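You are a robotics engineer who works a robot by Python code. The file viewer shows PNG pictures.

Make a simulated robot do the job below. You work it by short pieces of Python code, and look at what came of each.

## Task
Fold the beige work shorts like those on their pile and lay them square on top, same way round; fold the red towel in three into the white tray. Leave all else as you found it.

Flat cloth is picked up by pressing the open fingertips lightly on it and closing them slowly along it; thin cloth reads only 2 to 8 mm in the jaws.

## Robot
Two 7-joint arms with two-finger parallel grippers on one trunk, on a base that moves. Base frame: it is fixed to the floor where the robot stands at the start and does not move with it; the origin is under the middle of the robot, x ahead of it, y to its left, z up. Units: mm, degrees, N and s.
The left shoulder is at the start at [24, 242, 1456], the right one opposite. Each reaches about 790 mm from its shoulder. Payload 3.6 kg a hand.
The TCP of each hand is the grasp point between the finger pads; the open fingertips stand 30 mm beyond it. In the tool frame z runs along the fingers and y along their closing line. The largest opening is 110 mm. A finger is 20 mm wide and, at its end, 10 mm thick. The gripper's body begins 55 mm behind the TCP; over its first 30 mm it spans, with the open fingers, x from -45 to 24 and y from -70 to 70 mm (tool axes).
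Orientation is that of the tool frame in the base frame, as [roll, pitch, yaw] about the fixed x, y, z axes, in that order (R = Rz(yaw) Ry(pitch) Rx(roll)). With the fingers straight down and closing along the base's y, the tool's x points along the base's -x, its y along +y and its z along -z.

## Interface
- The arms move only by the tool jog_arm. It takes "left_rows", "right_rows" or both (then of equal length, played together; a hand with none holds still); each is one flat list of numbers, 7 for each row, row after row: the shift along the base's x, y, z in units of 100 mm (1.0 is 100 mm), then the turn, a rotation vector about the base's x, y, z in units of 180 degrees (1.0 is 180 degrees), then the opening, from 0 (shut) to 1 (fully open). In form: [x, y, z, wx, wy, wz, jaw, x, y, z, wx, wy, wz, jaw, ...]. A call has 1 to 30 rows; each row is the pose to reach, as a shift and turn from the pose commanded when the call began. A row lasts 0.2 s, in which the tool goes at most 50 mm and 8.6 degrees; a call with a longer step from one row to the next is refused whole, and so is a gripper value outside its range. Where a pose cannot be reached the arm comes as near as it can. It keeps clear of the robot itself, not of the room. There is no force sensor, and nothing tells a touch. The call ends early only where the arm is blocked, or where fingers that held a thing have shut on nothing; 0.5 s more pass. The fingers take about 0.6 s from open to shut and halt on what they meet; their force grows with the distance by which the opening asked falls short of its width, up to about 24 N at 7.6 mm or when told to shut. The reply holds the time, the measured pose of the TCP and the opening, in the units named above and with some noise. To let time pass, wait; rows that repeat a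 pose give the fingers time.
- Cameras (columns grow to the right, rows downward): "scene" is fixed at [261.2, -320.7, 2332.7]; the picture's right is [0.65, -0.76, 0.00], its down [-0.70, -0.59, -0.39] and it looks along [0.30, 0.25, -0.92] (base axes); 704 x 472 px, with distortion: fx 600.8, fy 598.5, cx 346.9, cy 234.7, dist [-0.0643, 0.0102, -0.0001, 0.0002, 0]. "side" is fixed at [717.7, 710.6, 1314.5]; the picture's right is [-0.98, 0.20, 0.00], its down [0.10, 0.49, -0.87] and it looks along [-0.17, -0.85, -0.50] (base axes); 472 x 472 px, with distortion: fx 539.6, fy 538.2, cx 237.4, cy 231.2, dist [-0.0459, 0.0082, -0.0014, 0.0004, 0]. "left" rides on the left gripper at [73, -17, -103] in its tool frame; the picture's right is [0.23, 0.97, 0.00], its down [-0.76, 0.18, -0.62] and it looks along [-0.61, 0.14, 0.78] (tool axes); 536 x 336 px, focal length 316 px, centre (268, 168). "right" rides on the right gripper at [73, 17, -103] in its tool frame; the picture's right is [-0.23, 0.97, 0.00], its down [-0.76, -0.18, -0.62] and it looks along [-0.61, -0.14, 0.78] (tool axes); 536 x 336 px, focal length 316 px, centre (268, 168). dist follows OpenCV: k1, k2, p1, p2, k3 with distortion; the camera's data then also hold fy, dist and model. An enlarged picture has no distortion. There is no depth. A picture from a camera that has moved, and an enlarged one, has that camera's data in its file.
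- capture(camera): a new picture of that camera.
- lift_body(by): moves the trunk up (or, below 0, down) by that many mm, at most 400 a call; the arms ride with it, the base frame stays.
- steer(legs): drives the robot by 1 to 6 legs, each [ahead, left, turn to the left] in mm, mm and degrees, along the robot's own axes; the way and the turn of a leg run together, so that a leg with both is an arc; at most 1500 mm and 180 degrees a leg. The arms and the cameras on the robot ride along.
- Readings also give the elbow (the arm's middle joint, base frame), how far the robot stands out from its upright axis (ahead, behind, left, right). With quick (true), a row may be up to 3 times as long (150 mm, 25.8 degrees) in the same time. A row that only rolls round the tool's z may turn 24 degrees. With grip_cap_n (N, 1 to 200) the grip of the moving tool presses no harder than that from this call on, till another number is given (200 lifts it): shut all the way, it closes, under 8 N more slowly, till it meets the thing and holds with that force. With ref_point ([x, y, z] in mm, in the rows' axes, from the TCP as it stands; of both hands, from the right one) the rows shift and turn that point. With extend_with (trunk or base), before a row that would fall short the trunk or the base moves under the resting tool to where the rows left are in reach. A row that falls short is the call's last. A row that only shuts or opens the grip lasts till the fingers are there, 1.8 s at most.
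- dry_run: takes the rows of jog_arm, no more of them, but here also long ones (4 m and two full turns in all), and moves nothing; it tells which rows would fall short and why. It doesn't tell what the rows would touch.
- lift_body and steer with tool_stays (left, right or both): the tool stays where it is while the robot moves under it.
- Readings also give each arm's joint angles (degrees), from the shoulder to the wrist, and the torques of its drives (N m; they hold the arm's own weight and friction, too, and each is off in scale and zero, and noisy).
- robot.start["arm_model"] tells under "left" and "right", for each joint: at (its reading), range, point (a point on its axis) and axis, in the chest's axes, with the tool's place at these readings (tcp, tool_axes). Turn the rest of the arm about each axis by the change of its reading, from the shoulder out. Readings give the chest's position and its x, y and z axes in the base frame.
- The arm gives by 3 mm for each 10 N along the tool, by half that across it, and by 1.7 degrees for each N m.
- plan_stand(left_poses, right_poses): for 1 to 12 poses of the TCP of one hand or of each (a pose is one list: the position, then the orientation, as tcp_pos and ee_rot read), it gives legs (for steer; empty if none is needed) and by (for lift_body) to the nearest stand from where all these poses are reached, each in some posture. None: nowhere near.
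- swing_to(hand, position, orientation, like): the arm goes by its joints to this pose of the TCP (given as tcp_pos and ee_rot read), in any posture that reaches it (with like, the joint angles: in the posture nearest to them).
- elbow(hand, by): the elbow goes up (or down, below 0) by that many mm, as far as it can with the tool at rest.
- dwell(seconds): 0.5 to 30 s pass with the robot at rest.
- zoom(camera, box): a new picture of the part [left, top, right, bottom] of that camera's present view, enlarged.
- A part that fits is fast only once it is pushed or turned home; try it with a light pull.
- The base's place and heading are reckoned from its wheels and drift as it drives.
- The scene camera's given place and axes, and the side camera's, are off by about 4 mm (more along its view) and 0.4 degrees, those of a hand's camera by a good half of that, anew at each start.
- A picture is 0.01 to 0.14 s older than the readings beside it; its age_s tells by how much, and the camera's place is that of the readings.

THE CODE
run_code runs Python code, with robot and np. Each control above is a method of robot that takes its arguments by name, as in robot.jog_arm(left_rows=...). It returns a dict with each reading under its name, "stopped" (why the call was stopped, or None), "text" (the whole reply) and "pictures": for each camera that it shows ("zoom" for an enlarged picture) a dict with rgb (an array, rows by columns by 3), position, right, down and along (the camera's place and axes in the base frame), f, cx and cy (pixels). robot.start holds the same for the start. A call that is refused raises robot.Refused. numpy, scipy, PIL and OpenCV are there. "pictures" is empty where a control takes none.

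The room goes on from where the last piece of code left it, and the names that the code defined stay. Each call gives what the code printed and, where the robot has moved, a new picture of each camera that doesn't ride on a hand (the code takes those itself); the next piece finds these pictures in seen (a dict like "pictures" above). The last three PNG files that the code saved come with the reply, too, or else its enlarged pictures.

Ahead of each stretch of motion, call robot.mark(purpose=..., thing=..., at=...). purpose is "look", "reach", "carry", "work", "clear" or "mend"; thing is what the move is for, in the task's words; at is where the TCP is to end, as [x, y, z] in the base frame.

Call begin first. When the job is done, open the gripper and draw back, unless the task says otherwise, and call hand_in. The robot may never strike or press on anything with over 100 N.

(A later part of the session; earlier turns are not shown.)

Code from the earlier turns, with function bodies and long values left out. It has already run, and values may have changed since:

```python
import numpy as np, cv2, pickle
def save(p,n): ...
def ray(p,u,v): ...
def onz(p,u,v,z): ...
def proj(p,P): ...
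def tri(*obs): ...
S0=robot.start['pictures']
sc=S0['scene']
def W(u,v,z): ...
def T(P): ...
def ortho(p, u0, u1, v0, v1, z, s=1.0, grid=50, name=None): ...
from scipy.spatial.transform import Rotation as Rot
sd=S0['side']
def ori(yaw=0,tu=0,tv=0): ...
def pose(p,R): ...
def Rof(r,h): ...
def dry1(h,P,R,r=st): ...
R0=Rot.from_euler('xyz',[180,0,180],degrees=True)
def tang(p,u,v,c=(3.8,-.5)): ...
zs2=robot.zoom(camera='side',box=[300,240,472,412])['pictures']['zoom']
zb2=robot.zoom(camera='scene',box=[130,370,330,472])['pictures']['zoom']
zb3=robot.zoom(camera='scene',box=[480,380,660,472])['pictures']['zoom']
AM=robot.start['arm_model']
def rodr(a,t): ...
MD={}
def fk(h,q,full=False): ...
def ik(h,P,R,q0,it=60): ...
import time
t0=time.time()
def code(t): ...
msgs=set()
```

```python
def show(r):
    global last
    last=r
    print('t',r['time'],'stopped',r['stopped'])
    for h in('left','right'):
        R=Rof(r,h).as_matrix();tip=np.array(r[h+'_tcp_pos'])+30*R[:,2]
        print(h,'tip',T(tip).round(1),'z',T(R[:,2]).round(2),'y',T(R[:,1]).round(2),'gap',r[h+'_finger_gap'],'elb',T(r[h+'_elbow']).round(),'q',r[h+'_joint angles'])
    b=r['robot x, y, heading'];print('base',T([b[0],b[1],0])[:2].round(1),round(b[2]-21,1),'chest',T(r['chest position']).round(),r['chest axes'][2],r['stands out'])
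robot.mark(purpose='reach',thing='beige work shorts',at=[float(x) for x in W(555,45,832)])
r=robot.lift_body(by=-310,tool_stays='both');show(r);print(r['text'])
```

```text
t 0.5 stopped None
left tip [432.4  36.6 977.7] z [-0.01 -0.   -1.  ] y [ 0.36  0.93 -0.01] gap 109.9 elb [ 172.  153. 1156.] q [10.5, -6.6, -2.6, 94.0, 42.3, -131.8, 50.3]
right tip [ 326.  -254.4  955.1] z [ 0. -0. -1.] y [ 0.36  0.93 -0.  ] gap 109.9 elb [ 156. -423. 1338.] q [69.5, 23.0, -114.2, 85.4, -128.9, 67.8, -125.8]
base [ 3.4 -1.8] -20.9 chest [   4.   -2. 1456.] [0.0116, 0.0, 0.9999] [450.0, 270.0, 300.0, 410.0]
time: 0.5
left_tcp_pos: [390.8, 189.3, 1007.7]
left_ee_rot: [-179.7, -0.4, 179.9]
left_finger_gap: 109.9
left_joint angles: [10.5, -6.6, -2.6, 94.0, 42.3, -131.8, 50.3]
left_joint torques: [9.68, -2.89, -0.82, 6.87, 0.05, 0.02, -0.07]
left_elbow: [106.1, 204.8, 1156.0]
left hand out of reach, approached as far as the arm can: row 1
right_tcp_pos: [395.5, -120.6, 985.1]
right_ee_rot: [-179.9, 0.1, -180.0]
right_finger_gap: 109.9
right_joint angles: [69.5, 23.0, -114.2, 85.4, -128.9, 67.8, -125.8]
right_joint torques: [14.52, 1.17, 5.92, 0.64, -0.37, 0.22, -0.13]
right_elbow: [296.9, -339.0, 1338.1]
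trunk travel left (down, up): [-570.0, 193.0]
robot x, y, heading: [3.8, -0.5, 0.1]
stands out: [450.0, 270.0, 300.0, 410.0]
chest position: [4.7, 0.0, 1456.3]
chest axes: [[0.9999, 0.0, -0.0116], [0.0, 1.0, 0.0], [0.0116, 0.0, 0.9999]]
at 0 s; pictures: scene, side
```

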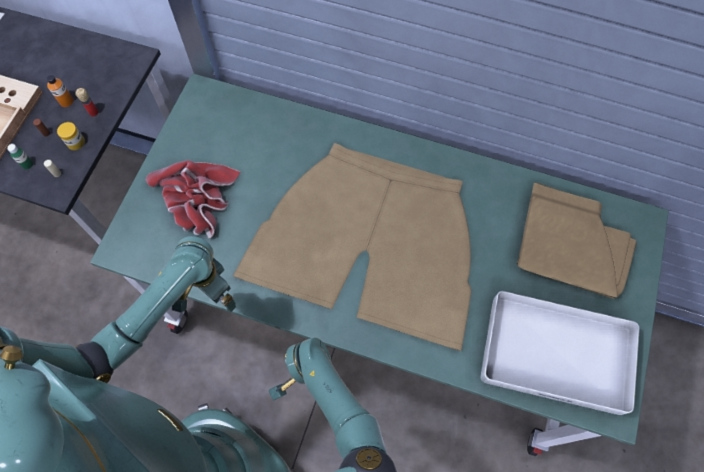

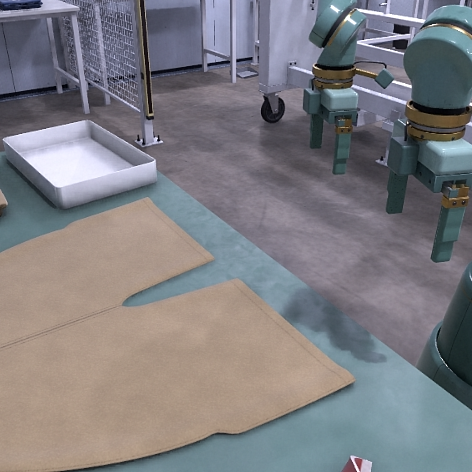

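```python
rng=np.random.default_rng(0)
def chest_of(ub,vb,hd,zc=1146,fx=15,pitch=4):
    Rc=Rot.from_euler('z',21+hd,degrees=True)*Rot.from_euler('y',pitch,degrees=True)
    c=W(ub,vb,zc)+Rot.from_euler('z',21+hd,degrees=True).apply([fx,0,0]);return c,Rc.as_matrix()
def chest_now(r): return np.array(r['chest position']),np.array(r['chest axes']).T
def tip2tcp(tip,R): return W(*tip)-30*R.as_matrix()[:,2]
def sols(h,ch,tip,R,n=40):
    c,Rc=ch;P=Rc.T@(tip2tcp(tip,R)-c);RR=Rc.T@R.as_matrix();out=[];rg=MD[h]['rg']
    for i in range(n):
        q,ep,er=ik(h,P,RR,rng.uniform(rg[:,0],rg[:,1]))
        if ep<1 and er<.5:
            el=T(c+Rc@fk(h,q,True)[2][3]);mar=np.min(np.minimum(q-rg[:,0],rg[:,1]-q)[[0,1,2,4,5,6]])
            out.append((q.round(),el.round(),round(mar)))
    return out
def pr(s,k=4):
    for sg in(1,-1):
        ss=sorted([x for x in s if np.sign(x[0][5])==sg],key=lambda x:-x[2])[:k]
        for x in ss: print('   ',*x)
A=chest_of(270,-70,20);B=chest_of(270,-400,0)
for h,ch,tip,R in [('left',A,(555,45,802),ori()),('left',A,(555,-150,1060),ori()),('left',B,(555,-300,1070),ori()),('left',B,(555,-533,815),ori(0,0,20)),
                   ('right',A,(975,-68,802),ori(0,20)),('right',B,(975,-300,960),ori(0,45)),('right',B,(975,-416,815),ori(0,45,20))]:
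    print(h,tip);pr(sols(h,ch,tip,R),2)
```

```text
left (555, 45, 802)
    [  81.   15. -101.  114. -138.   99. -129.] [ 482.  322. 1068.] 26
    [ 116.   -4. -135.  114.  -96.   47. -107.] [ 512.  231. 1240.] 12
    [  55.   14.  -76.  114.  106. -135.  120.] [434. 300. 958.] 29
    [ 109.    2. -129.  114.  106.  -58.  102.] [ 512.  261. 1209.] 18
left (555, -150, 1060)
    [ 134.  -19.  -95.   85.  -77.   92. -130.] [ 471.  123. 1327.] 4
    [ 141.  -20. -101.   85.  -65.   85. -133.] [ 450.  111. 1349.] 3
    [139. -20. -99.  85. 162. -87.  99.] [ 456.  115. 1343.] 2
    [ 110.  -21.  -77.   85.  147. -122.  130.] [ 519.  133. 1231.] 2
left (555, -300, 1070)
    [ 122.   33.  -87.  127.  -96.  110. -122.] [ 549.  -11. 1274.] 48
    [ 107.   31.  -72.  127. -112.  128. -126.] [ 576.  -20. 1218.] 36
    [ 128.   33.  -95.  127.  154. -103.  123.] [ 534.  -11. 1299.] 10
    [ 104.   30.  -69.  127.  162. -133.  150.] [ 582.  -25. 1204.] 2
left (555, -533, 815)
right (975, -68, 802)
    [  76.   19.  -78.   46. -146.   82. -153.] [ 684. -255. 1055.] 18
    [  75.   19.  -75.   46. -148.   83. -154.] [ 682. -254. 1051.] 16
    [ 84.  19. -99.  46.  95. -72.  74.] [ 691. -253. 1086.] 42
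    [ 62.  10. -34.  46.  51. -96.  66.] [ 657. -226. 1001.] 33
right (975, -300, 960)
right (975, -416, 815)
    [  76.    5.  -93.   47. -146.   39. -115.] [ 601. -640. 1044.] 18
    [  75.    5.  -92.   47. -146.   39. -116.] [ 601. -640. 1043.] 18
    [ 75.   5. -91.  47.  54. -40.  84.] [ 600. -641. 1041.] 28
    [ 73.   5. -86.  47.  52. -42.  82.] [ 597. -641. 1034.] 28
at 0 s; pictures: none, as the robot has not moved
```

```python
def fl(a): return [float(x) for x in a]
def cur(h,r=None):
    r=r or last; return np.array(r[h+'_tcp_pos']),Rof(r,h)
Rl=Rot.from_euler('z',-20,degrees=True)*R0
c=chest_now(last)
Pl=np.array([330,40,1270.]);
q,ep,er=ik('left',c[1].T@(Pl-c[0]),c[1].T@Rl.as_matrix(),[90,15,-105,110,-125,95,-125]);print(q.round(),ep,er)
Rr=Rot.from_euler('z',-20,degrees=True)*Rot.from_euler('y',-20,degrees=True)*R0
Pr=np.array([580,-240,1270.])
p,R=cur('right');n=9;w=(Rr*R.inv()).as_rotvec()/np.pi
rows=[]
for i in range(1,n+1):
    s=i/n;rows+=fl((Pr-p)/100*s)+fl(w*s)+[1-.55*s]
print(robot.dry_run(right_rows=rows)['text'])
robot.mark(purpose='reach',thing='beige work shorts',at=fl(W(975,-68,832)))
r=robot.jog_arm(right_rows=rows);show(r)
robot.mark(purpose='reach',thing='beige work shorts',at=fl(W(555,45,832)))
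r=robot.swing_to(hand='left',position=fl(Pl),orientation=fl(Rl.as_euler('xyz',degrees=True)),like=fl(q));show(r)
```

```text
[  99.   21.  -98.  116. -115.   99. -136.] 0.0007321245718893443 0.00030991303182129293
every row is in reach
t 2.7 stopped None
left tip [432.8  36.6 977.2] z [-0.01 -0.   -1.  ] y [ 0.36  0.93 -0.01] gap 109.9 elb [ 172.  153. 1156.] q [10.5, -6.5, -2.6, 93.9, 42.3, -131.7, 50.3]
right tip [ 463.7 -438.8 1242. ] z [ 0.26 -0.22 -0.94] y [0.66 0.75 0.  ] gap 48.8 elb [ 135. -473. 1500.] q [101.8, 34.0, -109.4, 80.4, -121.6, 83.9, -135.5]
base [ 3.4 -1.8] -20.9 chest [   4.   -2. 1456.] [0.0117, 0.0, 0.9999] [610.0, 270.0, 300.0, 470.0]
t 8.0 stopped None
left tip [ 322.7  -80.9 1239.7] z [-0. -0. -1.] y [ 0.66  0.75 -0.  ] gap 109.9 elb [ 418.  190. 1502.] q [100.1, 21.0, -99.0, 116.4, -114.0, 97.3, -135.6]
right tip [ 463.7 -438.8 1241.6] z [ 0.26 -0.22 -0.94] y [0.66 0.75 0.  ] gap 48.8 elb [ 135. -473. 1500.] q [101.7, 34.0, -109.4, 80.6, -121.8, 83.8, -135.2]
base [ 3.4 -1.8] -20.9 chest [   4.   -2. 1457.] [0.0116, -0.0001, 0.9999] [610.0, 270.0, 390.0, 470.0]
at 8 s; pictures: scene, side
```

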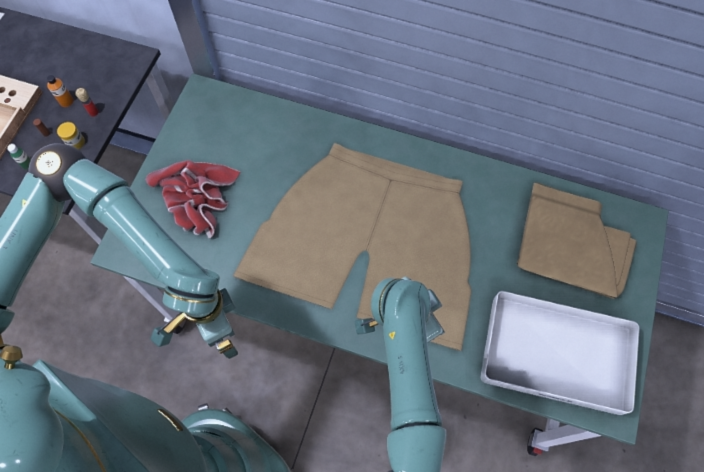

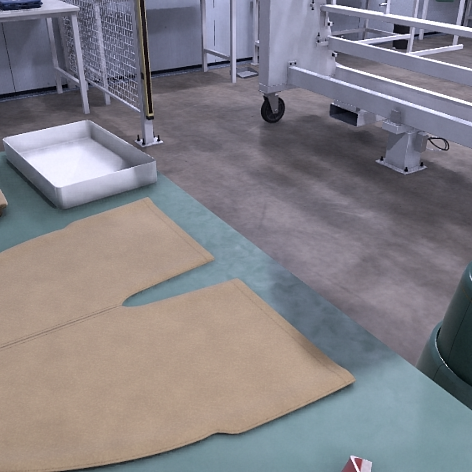

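```python
r=robot.lift_body(by=-310);show(r);print(r['trunk travel left (down, up)'],r['chest axes'])
zs2=robot.zoom(camera='side',box=[272,100,472,400])['pictures']['zoom'];save(zs2,'a.png')
```

```text
t 12.4 stopped None
left tip [322.4 -80.5 930.4] z [ 0. -0. -1.] y [ 0.66  0.75 -0.  ] gap 109.9 elb [ 469.  159. 1220.] q [116.4, 19.2, -102.5, 128.2, -109.1, 89.5, -120.0]
right tip [ 463.2 -438.5  932.5] z [ 0.26 -0.22 -0.94] y [0.66 0.75 0.  ] gap 48.8 elb [ 155. -519. 1201.] q [116.3, 41.7, -112.4, 99.3, -125.2, 85.7, -125.2]
base [ 3.3 -1.8] -20.9 chest [  62.  -24. 1148.] [0.1851, 0.0, 0.9827] [610.0, 270.0, 380.0, 500.0]
[-260.0, 503.0] [[0.9827, 0.0, -0.1851], [0.0, 1.0, 0.0], [0.1851, 0.0, 0.9827]]
at 12 s; pictures: scene, side, a.png
```

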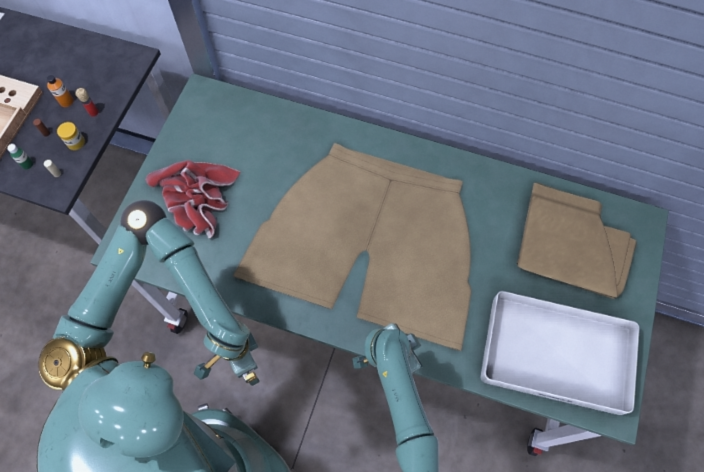

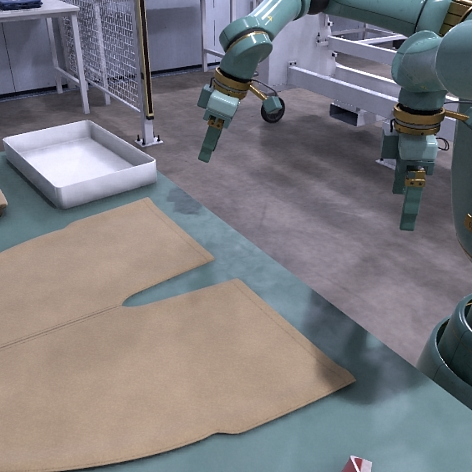

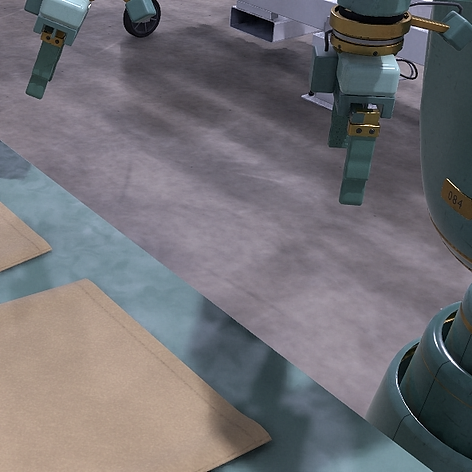

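```python
for uv in [(470,268),(445,245),(430,215),(422,170),(420,120),(424,70)]: print(uv,tang(zs2,*uv))
zb=robot.zoom(camera='scene',box=[20,320,260,472])['pictures']['zoom'];save(zb,'a.png')
b=last['robot x, y, heading'];print(last['chest position'],b)
def chest_of(ub,vb,hd,zc=1148,fx=62.5,pitch=10.67):
    Rc=Rot.from_euler('z',21+hd,degrees=True)*Rot.from_euler('y',pitch,degrees=True)
    c=W(ub,vb,zc)+Rot.from_euler('z',21+hd,degrees=True).apply([fx,0,0]);return c,Rc.as_matrix()
def best(h,ch,tip,R,q0,nsw=0):
    c,Rc=ch;P=Rc.T@(tip2tcp(tip,R)-c);RR=Rc.T@R.as_matrix();rg=MD[h]['rg'];out=None
    for k in range(4):
        q,ep,er=ik(h,P,RR,np.array(q0)+(rng.normal(0,20,7) if k else 0),30)
        if ep<1 and er<.5:
            mar=np.min(np.minimum(q-rg[:,0],rg[:,1]-q)[[0,1,2,4,5,6]]);sc_=min(mar,q[3]-20)
            if out is None or sc_>out[0]: out=(round(sc_),q.round())
    return out or (-99,None)
qL=[100,10,-100,110,-115,90,-120];qR=[90,20,-100,50,-125,70,-125]
for ub in [250]:
  for hd in [0,10,20]:
    for vb in [-40,-100,-160]:
        ch=chest_of(ub,vb,hd)
        print('A',ub,vb,hd,[best(h,ch,t,R,qL if h=='left' else qR)[0] for h,t,R in [('left',(555,45,802),ori()),('left',(555,-100,1050),ori()),('left',(555,-240,1080),ori()),('right',(975,-68,802),ori(0,15)),('right',(975,-68,802),ori(0,25)),('right',(975,-240,970),ori(0,35))]])
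  for hd in [-10,0,10]:
    for vb in [-330,-390,-450]:
        ch=chest_of(ub,vb,hd)
        print('B',ub,vb,hd,[best(h,ch,t,R,qL if h=='left' else qR)[0] for h,t,R in [('left',(555,-240,1080),ori()),('left',(555,-533,815),ori(0,0,0)),('left',(555,-533,815),ori(0,0,25)),('right',(975,-240,970),ori(0,45)),('right',(975,-416,815),ori(0,30,25)),('right',(975,-416,815),ori(0,40,25))]])
```

```text
(470, 268) (array([ 65., -53., 720.]), 81)
(445, 245) (array([ 94., -73., 746.]), 116)
(430, 215) (array([116., -85., 785.]), 141)
(422, 170) (array([135., -95., 846.]), 161)
(420, 120) (array([ 148., -101.,  910.]), 176)
(424, 70) (array([ 154., -104.,  972.]), 183)
[66.7, -0.1, 1147.6] [3.7, -0.5, 0.1]
A 250 -40 0 [28, 25, -99, -99, -99, 27]
A 250 -100 0 [25, 36, 10, -99, -99, 30]
A 250 -160 0 [24, 48, 21, -99, -99, 33]
A 250 -40 10 [32, 15, -99, 11, 32, 29]
A 250 -100 10 [31, 26, -99, -99, 17, 33]
A 250 -160 10 [30, 38, 12, -99, -99, 31]
A 250 -40 20 [29, 6, -99, 29, 35, 31]
A 250 -100 20 [35, 16, -99, 27, 33, 27]
A 250 -160 20 [33, 27, 2, 2, 27, 30]
B 250 -330 -10 [43, 10, -99, -99, -99, 22]
B 250 -390 -10 [39, 20, -99, -99, -99, 11]
B 250 -450 -10 [-99, 29, 10, -99, -99, -99]
B 250 -330 0 [44, -99, -99, 5, 25, 35]
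B 250 -390 0 [43, 8, -99, -99, 28, 26]
B 250 -450 0 [34, 20, -99, -99, 16, 25]
B 250 -330 10 [43, -99, -99, 22, 39, 20]
B 250 -390 10 [41, -99, -99, 12, 45, 15]
B 250 -450 10 [30, 8, -99, -99, 41, 20]
at 12 s; pictures: a.png
```

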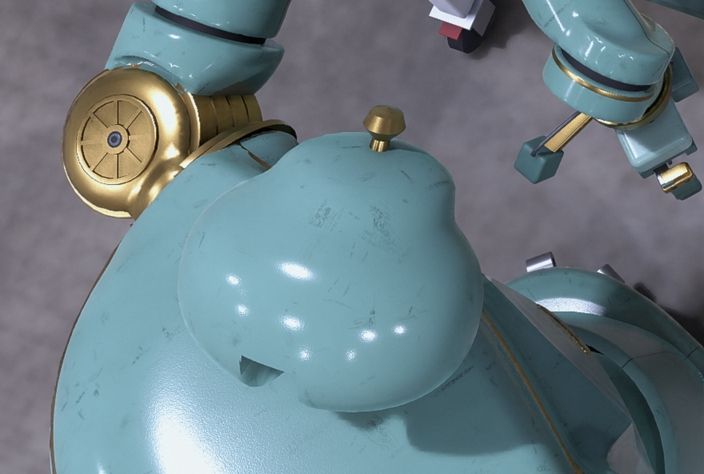

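```python
OFF=np.zeros(3)   # camera-world minus told
def fingers(h,r=None):
    r=r or last;P,R=cur(h,r);R=R.as_matrix();g=r[h+'_finger_gap']/2;L=[]
    for s in(1,-1):
        L.append([P+R@np.array([x,s*(g+y),30]) for x,y in[(-10,0),(10,0),(10,10),(-10,10)]])
    return np.array(L)
def zoomat(cam,P,half=30):
    u,v=proj(S0[cam],P);Wd,Hd=(704,472) if cam=='scene' else (472,472)
    hw=half*Wd/Hd
    u=np.clip(u,hw,Wd-hw);v=np.clip(v,half,Hd-half)
    return robot.zoom(camera=cam,box=[int(u-hw),int(v-half),int(u+hw),int(v+half)])['pictures']['zoom']
def overlay(p,h,off=None):
    im=p['rgb'].copy()
    for F in fingers(h):
        q=proj(p,F+(OFF if off is None else off));cv2.polylines(im,[np.round(q*16).astype(np.int32)],True,(255,0,0),1,cv2.LINE_AA,4)
    return im
def hcat(*ims):
    H=max(i.shape[0] for i in ims);return np.hstack([np.pad(i,((0,H-i.shape[0]),(0,4),(0,0))) for i in ims])
for h,n in(('left','a.png'),('right','b.png')):
    P=fingers(h).mean((0,1));save(hcat(overlay(zoomat('scene',P,40),h),overlay(zoomat('side',P,45),h)),n)
def virt(stand,tip,R):
    # table-frame pose as seen from 'stand', mapped to the robot as it stands now
    ub,vb,hd=stand;b=last['robot x, y, heading'];Rz=Rot.from_euler('z',b[2]-21-hd,degrees=True)
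    return np.array([b[0],b[1],0])+Rz.apply(tip2tcp(tip,R)-W(ub,vb,0)),Rz*R
def dry_path(LP,RP):
    kw={}
    for h,PP in(('left',LP),('right',RP)):
        if PP is None: continue
        p0,r0=cur(h);rows=[]
        for P,R in PP: rows+=fl((P-p0)/100)+fl((R*r0.inv()).as_rotvec()/np.pi)+[.4]
        kw[h+'_rows']=rows
    return robot.dry_run(**kw)['text']
A=np.array([255,-130,20.]);B=np.array([255,-410,0.])
Ln=[(A,(555,40,802),ori()),(A,(555,0,930),ori()),(A,(555,-100,1020),ori()),(A,(555,-190,1050),ori())]
Rf=[(A,(980,-70,802),ori(0,22)),(A,(980,-95,880),ori(0,28)),(A,(980,-160,935),ori(0,34)),(A,(980,-220,950),ori(0,40))]
for s in(.25,.5,.75,1): Ln.append((A+(B-A)*s,)+Ln[3][1:]);Rf.append((A+(B-A)*s,)+Rf[3][1:])
Ln+=[(B,(555,-350,1040),ori(0,0,3)),(B,(555,-470,940),ori(0,0,6)),(B,(555,-525,815),ori(0,0,8))]
Rf+=[(B,(980,-310,940),ori(0,38,5)),(B,(980,-380,880),ori(0,36,10)),(B,(980,-412,815),ori(0,33,15))]
print(dry_path([virt(*x) for x in Ln],[virt(*x) for x in Rf]))
```

```text
right hand would fall short: row 8, 9 (row 8: joint 2 at its end (1 is at the shoulder); short by 118.0 mm and 4.0 degrees; another posture of the arm reaches the last pose; with extend_with the robot looks for a place from which the rows are in reach)
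at 12 s; pictures: scene, side, a.png, b.png
```

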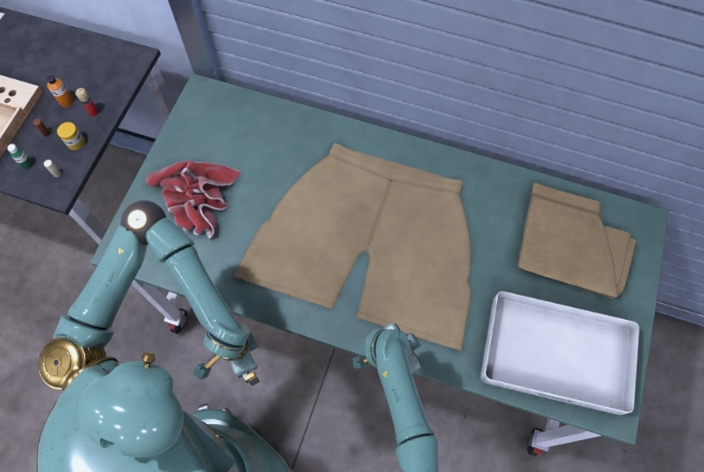

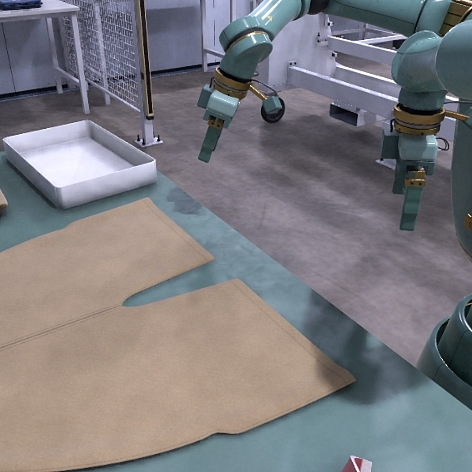

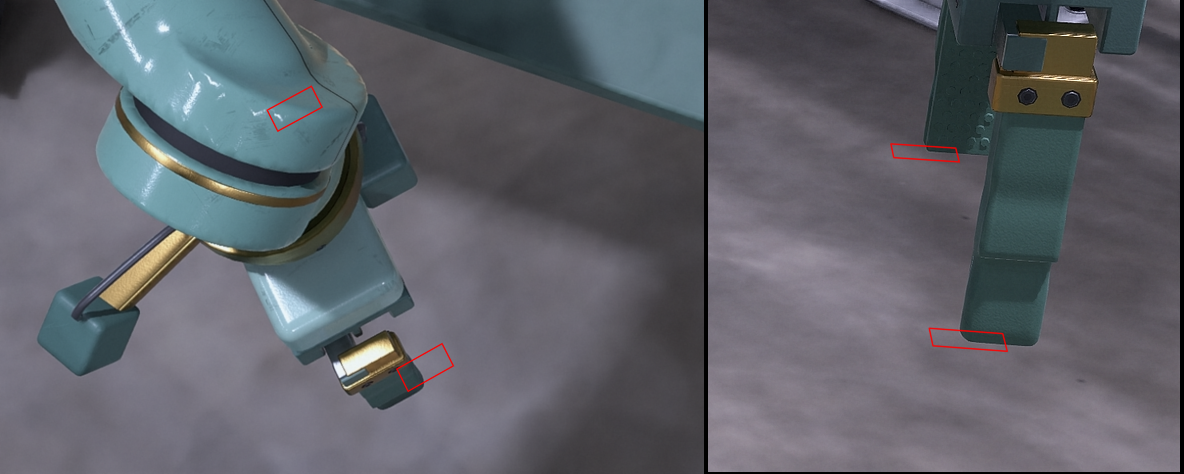

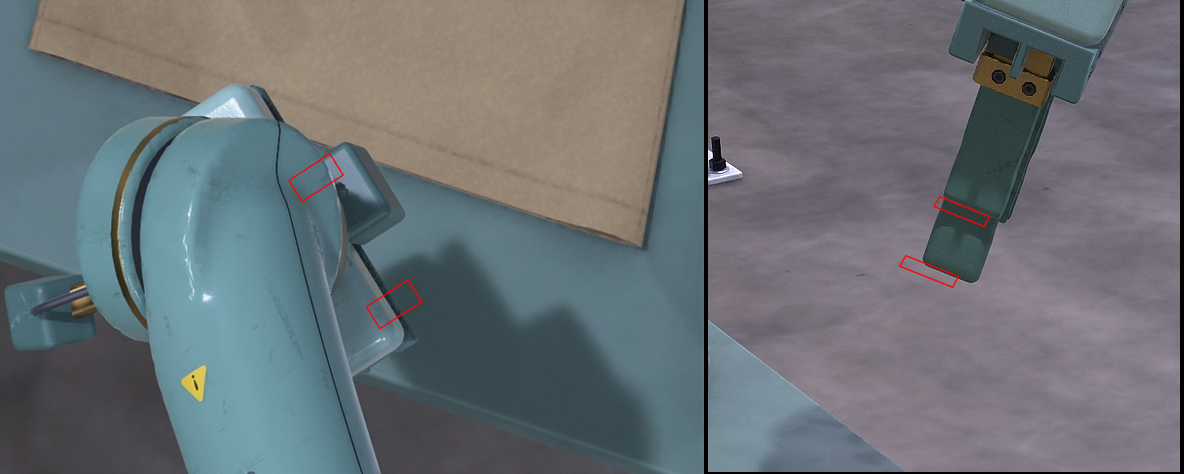

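```python
def test(A,B,tn,tf):
    A=np.array(A,float);B=np.array(B,float)
    Ln=[(A,(562,40,802),ori()),(A,(562,0,930),ori()),(A,(562,-100,1020),ori()),(A,)+tn]
    Rf=[(A,(988,-70,802),ori(0,22)),(A,(988,-95,880),ori(0,28,5)),(A,(988,-160,935),ori(0,34,10)),(A,)+tf]
    for s in(.25,.5,.75,1): Ln.append((A+(B-A)*s,)+tn);Rf.append((A+(B-A)*s,)+tf)
    Ln+=[(B,(562,-350,1040),ori(0,0,0)),(B,(562,-470,940),ori(0,0,0)),(B,(562,-525,815),ori(0,0,0)),(B,(562,-560,815),ori(0,0,0))]
    Rf+=[(B,(988,-310,940),ori(0,36,15)),(B,(988,-380,880),ori(0,30,15)),(B,(988,-412,815),ori(0,22,15)),(B,(988,-450,815),ori(0,22,15))]
    print(A,B,dry_path([virt(*x) for x in Ln],[virt(*x) for x in Rf]))
tn=((562,-200,1050),ori());tf=((988,-245,950),ori(0,42,15))
for A,B in [((258,-150,20),(258,-490,20)),((258,-150,20),(258,-510,20)),((258,-150,20),(258,-470,15)),((258,-170,25),(258,-470,15))]: test(A,B,tn,tf)
```

```text
[ 258. -150.   20.] [ 258. -490.   20.] left hand would fall short: row 10, 11, 12 (row 10: the arm would meet the robot's body; short by 26.0 mm and 0.0 degrees; another posture of the arm reaches the last pose; with extend_with the robot looks for a place from which the rows are in reach)
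[ 258. -150.   20.] [ 258. -510.   20.] left hand would fall short: row 10, 11, 12 (row 10: the arm would meet the robot's body; short by 16.0 mm and 0.0 degrees; another posture of the arm reaches the last pose; with extend_with the robot looks for a place from which the rows are in reach)
[ 258. -150.   20.] [ 258. -470.   15.] left hand would fall short: row 10, 11, 12 (row 10: the arm would meet the robot's body; short by 33.0 mm and 0.0 degrees; another posture of the arm reaches the last pose; with extend_with the robot looks for a place from which the rows are in reach)
[ 258. -170.   25.] [ 258. -470.   15.] left hand would fall short: row 10, 11, 12 (row 10: the arm would meet the robot's body; short by 33.0 mm and 0.0 degrees; another posture of the arm reaches the last pose; with extend_with the robot looks for a place from which the rows are in reach)
at 12 s; pictures: scene, side
```

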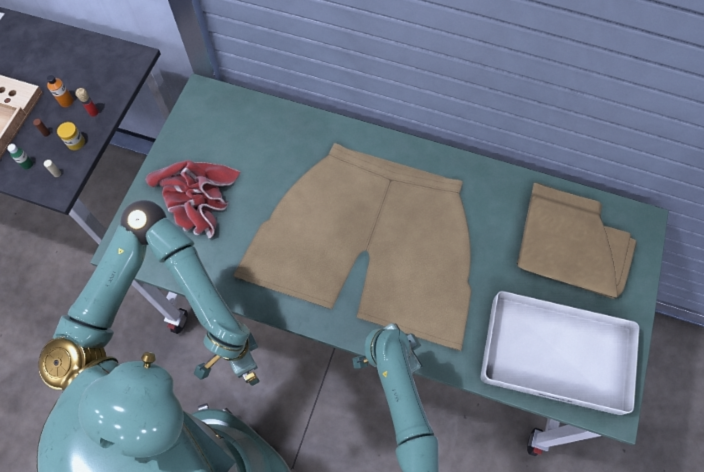

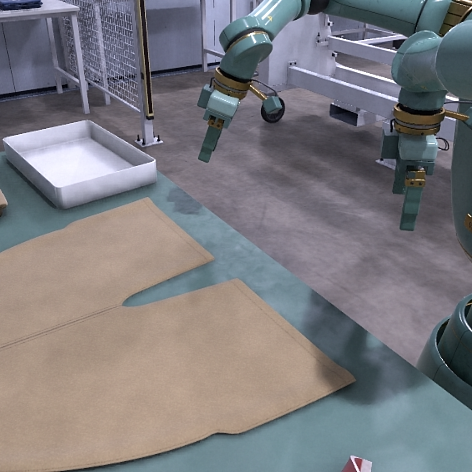

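```python
def test(A,B,tn,tf,tu,tv):
    A=np.array(A,float);B=np.array(B,float)
    Ln=[(A,(562,40,802),ori()),(A,(562,0,930),ori()),(A,(562,-100,1020),ori()),(A,)+tn]
    Rf=[(A,(988,-70,802),ori(0,22)),(A,(988,-95,880),ori(0,28,5)),(A,(988,-160,935),ori(0,34,10)),(A,)+tf]
    for s in(.25,.5,.75,1): Ln.append((A+(B-A)*s,)+tn);Rf.append((A+(B-A)*s,)+tf)
    Ln+=[(B,(562,-350,1040),ori(0,tu,0)),(B,(562,-470,940),ori(0,tu,tv)),(B,(562,-525,815),ori(0,tu,tv)),(B,(562,-560,815),ori(0,tu,tv))]
    Rf+=[(B,(988,-310,940),ori(0,36,15)),(B,(988,-380,880),ori(0,30,15)),(B,(988,-412,815),ori(0,22,15)),(B,(988,-450,815),ori(0,22,15))]
    print(A,B,tu,tv,dry_path([virt(*x) for x in Ln],[virt(*x) for x in Rf]))
tn=((562,-200,1050),ori(0,-8));
for A,B,tu,tv in [((258,-150,20),(258,-510,20),-15,0),((258,-150,20),(258,-530,20),-15,0),((258,-150,20),(250,-530,20),-15,10),((258,-150,20),(250,-550,20),-15,10),((258,-150,20),(245,-520,15),-15,10)]: test(A,B,tn,tf,tu,tv)
```

```text
[ 258. -150.   20.] [ 258. -510.   20.] -15 0 every row is in reach
[ 258. -150.   20.] [ 258. -530.   20.] -15 0 right hand would fall short: row 8 (row 8: the arm is stretched; short by 12.0 mm and 0.0 degrees; another posture of the arm reaches the last pose; with extend_with the robot looks for a place from which the rows are in reach)
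[ 258. -150.   20.] [ 250. -530.   20.] -15 10 right hand would fall short: row 8, 9 (row 8: the arm is stretched; short by 20.0 mm and 0.0 degrees; another posture of the arm reaches the last pose; with extend_with the robot looks for a place from which the rows are in reach)
[ 258. -150.   20.] [ 250. -550.   20.] -15 10 left hand would fall short: row 8 (row 8: joint 7 at its end (1 is at the shoulder); short by 13.0 mm and 1.0 degrees; another posture of the arm reaches the last pose; with extend_with the robot looks for a place from which the rows are in reach)
right hand would fall short: row 8, 9 (row 8: the arm is stretched; short by 39.0 mm and 0.0 degrees; another posture of the arm reaches the last pose; with extend_with the robot looks for a place from which the rows are in reach)
[ 258. -150.   20.] [ 245. -520.   15.] -15 10 left hand would fall short: row 11 (row 11: the arm would meet the other arm; short by 6.0 mm and 0.0 degrees; another posture of the arm reaches the last pose; with extend_with the robot looks for a place from which the rows are in reach)
right hand would fall short: row 8, 9 (row 8: the arm is stretched; short by 49.0 mm and 0.0 degrees; another posture of the arm reaches the last pose; with extend_with the robot looks for a place from which the rows are in reach)
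at 12 s; pictures: scene, side
```

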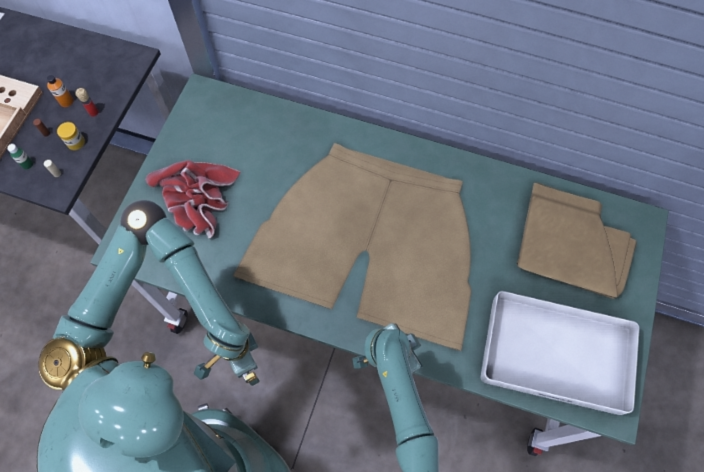

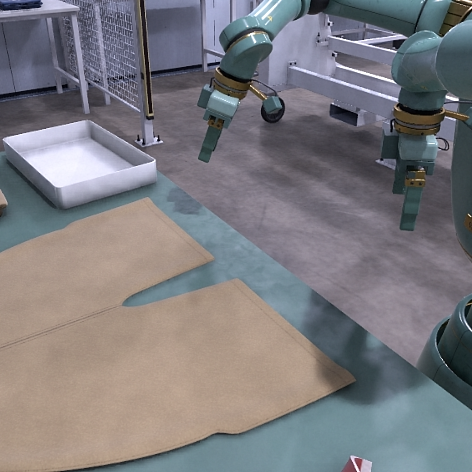

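```python
def leg_to(ub,vb,hd):
    b=last['robot x, y, heading'];d=(W(ub,vb,0)-np.array([b[0],b[1],0]));th=hd+21-b[2]
    l=Rot.from_euler('z',-b[2]-th/2,degrees=True).apply(d)/np.sinc(np.radians(th/2)/np.pi)
    return [float(round(l[0],1)),float(round(l[1],1)),float(round(th,1))]
lg=leg_to(256,-150,20);print(lg)
robot.mark(purpose='reach',thing='beige work shorts',at=fl(W(562,40,832)))
r=robot.steer(legs=[lg]);show(r);print(r['text'][-300:])
```

```text
[259.4, -149.4, 40.9]
t 16.6 stopped None
left tip [545.2  -1.7 929.4] z [ 0. -0. -1.] y [ 0.01  1.   -0.  ] gap 109.9 elb [ 501.  276. 1220.] q [116.3, 19.1, -102.6, 128.1, -109.1, 89.5, -120.0]
right tip [ 884.1 -183.2  931.4] z [ 0.34 -0.01 -0.94] y [ 0.01  1.   -0.  ] gap 48.8 elb [ 701. -444. 1201.] q [116.2, 41.6, -112.4, 99.2, -125.2, 85.6, -125.2]
base [ 243.4 -150.8] 19.3 chest [ 310. -127. 1148.] [0.1417, 0.1204, 0.9826] [610.0, 320.0, 380.0, 500.0]
5]
right_elbow: [813.8, -162.9, 1201.0]
trunk travel left (down, up): [-261.0, 502.0]
robot x, y, heading: [281.3, -53.6, 40.3]
stands out: [610.0, 320.0, 380.0, 500.0]
chest position: [335.2, -7.3, 1147.5]
chest axes: [[0.7489, 0.6361, -0.1859], [-0.6474, 0.7622, -0.0001], [0.1417, 0.1204, 0.9826]]
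at 17 s; pictures: scene, side
```

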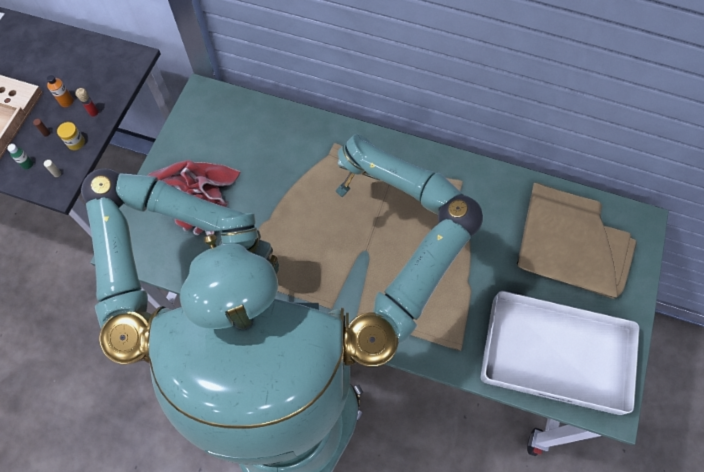

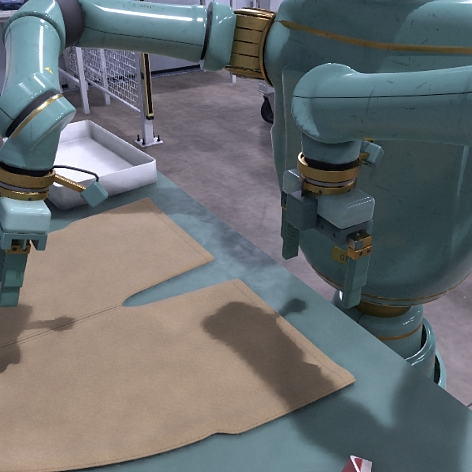

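```python
def cap(c): return robot.capture(camera=c)['pictures'][c]
cl=cap('left');cr=cap('right')
save(hcat(cl['rgb'],cr['rgb']),'a.png')
save(hcat(ortho(cl,400,750,-200,200,805,1.6),ortho(cr,750,1100,-350,50,805,1.6)),'b.png')
save(hcat(overlay(zoomat('side',fingers('left').mean((0,1)),50),'left'),overlay(zoomat('side',fingers('right').mean((0,1)),45),'right')),'c.png')
```

```text
at 17 s; pictures: a.png, b.png, c.png
```

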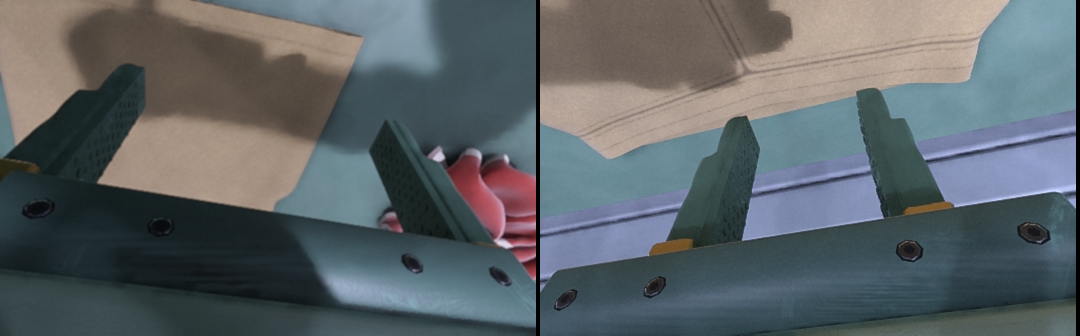

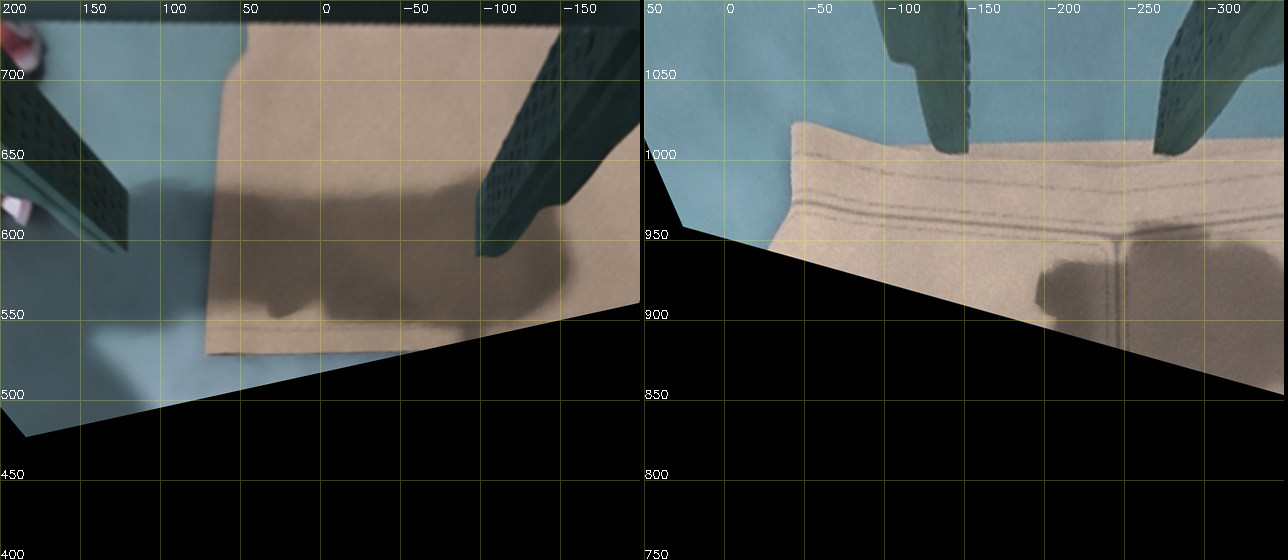

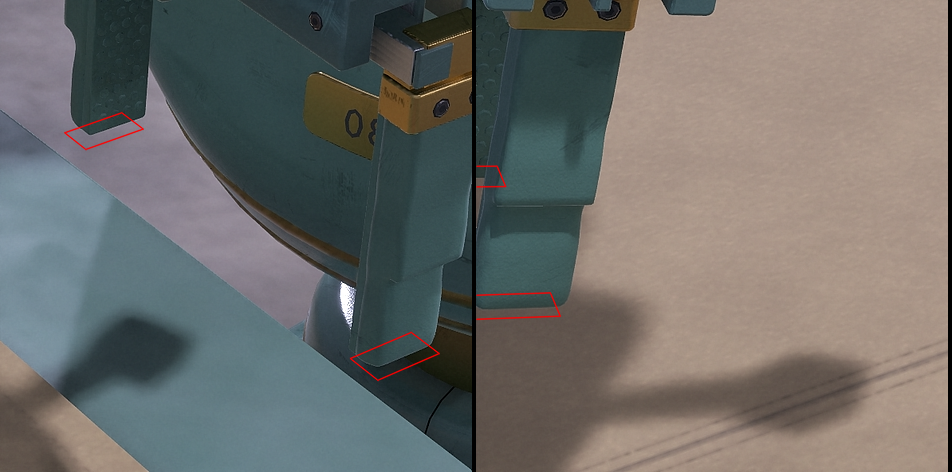

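```python
from scipy.interpolate import PchipInterpolator
from scipy.spatial.transform import Slerp
CMD={};GAP={'left':110.,'right':49.5}
def sync(hs=('left','right')):
    for h in hs: CMD[h]=cur(h)
sync()
def tipof(h):
    P,R=CMD[h];return T(P+30*R.as_matrix()[:,2])
def build(L=None,R=None,speed=30,n=None,ease=True,rot=6.5):
    """waypoints: (tip in table axes, Rot or None, gap or None); both lists equally long"""
    ws={h:w for h,w in(('left',L),('right',R)) if w is not None};m=len(next(iter(ws.values())))
    K={}
    for h,w in ws.items():
        tips=[tipof(h)];Rs=[CMD[h][1]];gs=[GAP[h]]
        for t,r_,g in w:
            tips.append(np.array(t,float) if t is not None else tips[-1]);Rs.append(r_ if r_ is not None else Rs[-1]);gs.append(g if g is not None else gs[-1])
        K[h]=(np.array(tips),Rs,np.array(gs,float))
    dt=np.array([max(max(np.linalg.norm(K[h][0][i+1]-K[h][0][i])/speed,np.degrees((K[h][1][i+1]*K[h][1][i].inv()).magnitude())/rot,abs(K[h][2][i+1]-K[h][2][i])/25,.3) for h in K) for i in range(m)])
    ts=np.r_[0,np.cumsum(dt)]
    if n is None: n=int(np.ceil(ts[-1]*(1.15 if ease else 1)))+(1 if ease else 0)
    s=np.arange(1,n+1)/n
    if ease: s=.55*s+.45*(3*s*s-2*s**3)
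    tt=np.clip(s*ts[-1],0,ts[-1]);out={}
    for h,(tips,Rs,gs) in K.items():
        P=PchipInterpolator(ts,tips)(tt);RR=Slerp(ts,Rot.concatenate(Rs))(tt);G=np.interp(tt,ts,gs)
        out[h]=[(tip2tcp(P[i],RR[i]),RR[i],G[i]) for i in range(n)]
    return out
def rows_of(seq,h):
    p0,r0=CMD[h];rows=[]
    for P,R,g in seq: rows+=fl((P-p0)/100)+fl((R*r0.inv()).as_rotvec()/np.pi)+[float(np.clip(g/110,0,1))]
    return rows
def check(pl):
    n=len(next(iter(pl.values())));idx=np.unique(np.linspace(0,n-1,min(n,30)).round().astype(int))
    return robot.dry_run(**{h+'_rows':rows_of([s[i] for i in idx],h) for h,s in pl.items()})['text']
def play(pl,quiet=False,**kw):
    global last
    n=len(next(iter(pl.values())));k=int(np.ceil(n/30));b=np.linspace(0,n,k+1).round().astype(int)
    for a,e in zip(b[:-1],b[1:]):
        r=robot.jog_arm(**{h+'_rows':rows_of(s[a:e],h) for h,s in pl.items()},**kw);last=r
        bad=r['stopped'] or 'out of reach' in r['text'] or 'short' in r['text']
        for h,s in pl.items(): CMD[h]=s[e-1][:2];GAP[h]=s[e-1][2]
        if bad:
            print('!!',r['text']);sync(pl.keys());break
    if not quiet: show(r)
    return r
def go(L=None,R=None,force=False,quiet=False,kw={},**k):
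    pl=build(L,R,**k);t=check(pl)
    if 'every row' not in t:
        print('DRY:',t)
        if not force: return None
    return play(pl,quiet,**kw)
robot.mark(purpose='reach',thing='beige work shorts',at=fl(W(556,38,832)))
go([((556,30,870),ori(),55),((556,38,825),ori(),44)],[((975,-90,880),ori(0,22),46),((993,-73,830),ori(0,22),44)])
cl2=cap('left');cr2=cap('right')
save(hcat(cl2['rgb'],cr2['rgb']),'a.png')
save(hcat(ortho(cl2,480,660,-40,140,805,3,20),ortho(cr2,900,1080,-160,20,805,3,20)),'b.png')
save(overlay(zoomat('side',fingers('left').mean((0,1)),50),'left'),'c.png')
```

```text
t 18.9 stopped None
left tip [555.4  37.5 825.5] z [-0.  0. -1.] y [0. 1. 0.] gap 44.0 elb [ 496.  297. 1159.] q [105.9, 22.8, -115.6, 124.8, -122.7, 80.5, -119.6]
right tip [991.8 -73.2 830.3] z [ 0.37  0.   -0.93] y [-0.  1.  0.] gap 42.9 elb [ 709. -269. 1109.] q [95.8, 9.6, -108.1, 41.1, -117.5, 71.7, -142.5]
base [ 243.3 -150.8] 19.3 chest [ 310. -127. 1148.] [0.1415, 0.1201, 0.9826] [750.0, 320.0, 410.0, 340.0]
at 19 s; pictures: scene, side, a.png, b.png, c.png
```

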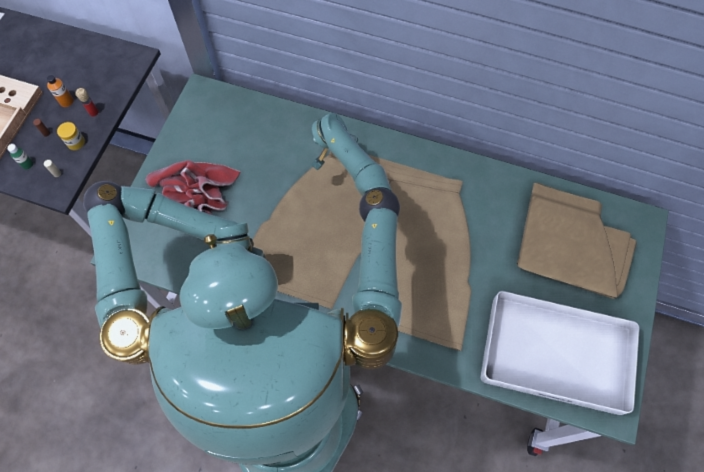

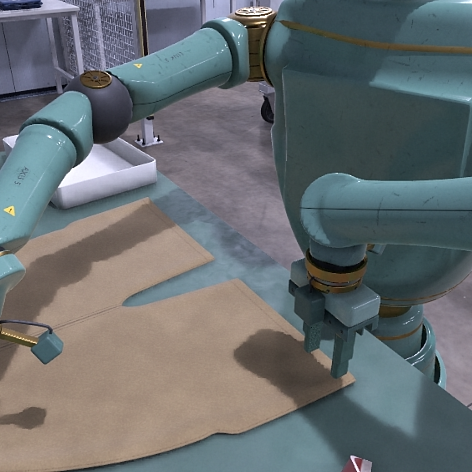

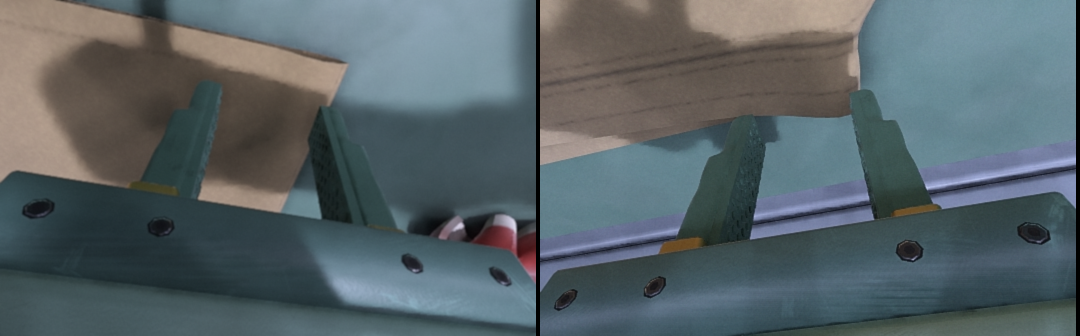

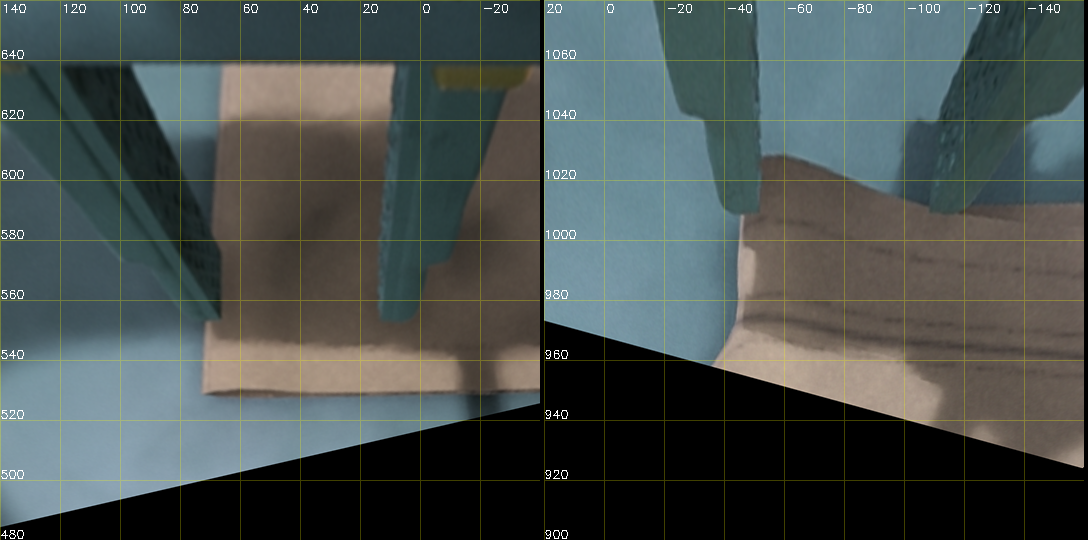

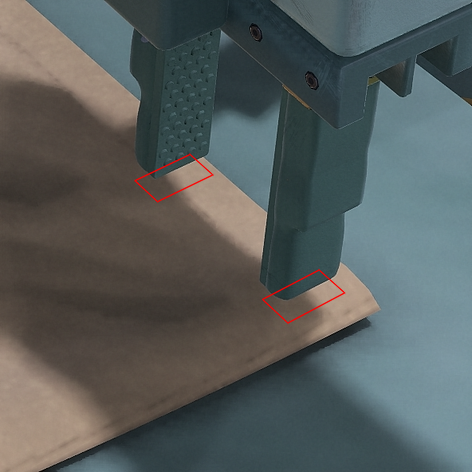

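```python
X,e=tri((cl,363,37),(cl2,347,63));print('hem',T(X).round(1),e)
X,e=tri((cl,363,37),(cl2,347,63),(S0['left'],304,112));print('hem',T(X).round(1),e)
X,e=tri((cr,982-540,36),(cr2,857-540,35));print('waist notch',T(X).round(1),e)
def jac(h,r):
    c,Rc=chest_now(r);p,_,pts,axs=fk(h,r[h+'_joint angles'],True)
    return (Rc@np.cross(axs,p-pts).T)/1000
def dF(h,r0,r1):
    J=jac(h,r1);dt=np.array(r1[h+'_joint torques'])-np.array(r0[h+'_joint torques'])
    return T(-np.linalg.lstsq(J.T,dt,rcond=None)[0]).round(1)
def press(tg,z0,zmin,step=2.5,lag=1.6):
    """tg: {hand:(u,v,dz)}; goes down stepwise till the tip lags behind"""
    act=dict(tg);z=z0;ref=None;base={}
    while act and z>=zmin-1e-6:
        pl=build(*[[((act[h][0],act[h][1],z+act[h][2]),None,None)] if h in act else None for h in('left','right')],speed=12,ease=False)
        r=play(pl,True)
        if ref is None: ref=r
        for h in list(act):
            P,R=cur(h);zz=(P+30*R.as_matrix()[:,2])[2]-act[h][2];base.setdefault(h,zz-z)
            print(h,'cmd',z,'meas',round(zz,1),'dF',dF(h,ref,r))
            if zz-z-base[h]>lag: del act[h]
        z-=step
press({'left':(556,39,0),'right':(994,-74,3.7)},809,799)
save(hcat(overlay(zoomat('side',fingers('left').mean((0,1)),40),'left'),cap('left')['rgb'],cap('right')['rgb']),'a.png')
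```

```text
hem [529.1  72.2 803.8] [np.float64(0.4), np.float64(0.4)]
hem [523.8  65.8 817.6] [np.float64(2.4), np.float64(2.4), np.float64(4.6)]
waist notch [966.2 -44.9 813. ] [np.float64(0.3), np.float64(0.3)]
left cmd 809 meas 808.9 dF [ 0.  0. -0.]
right cmd 809 meas 810.4 dF [ 0.  0. -0.]
left cmd 806.5 meas 806.6 dF [-0.1  1.9  1.3]
right cmd 806.5 meas 807.8 dF [ 0.5  0.3 -0.3]
left cmd 804.0 meas 804.2 dF [-0.4  2.   2.5]
right cmd 804.0 meas 805.6 dF [ 0.2 -0.4  1.6]
left cmd 801.5 meas 802.6 dF [-0.6  1.   3.9]
right cmd 801.5 meas 805.3 dF [ 0.1 -1.   5.3]
left cmd 799.0 meas 802.2 dF [-2.1  1.7 11.6]
at 22 s; pictures: scene, side, a.png
```

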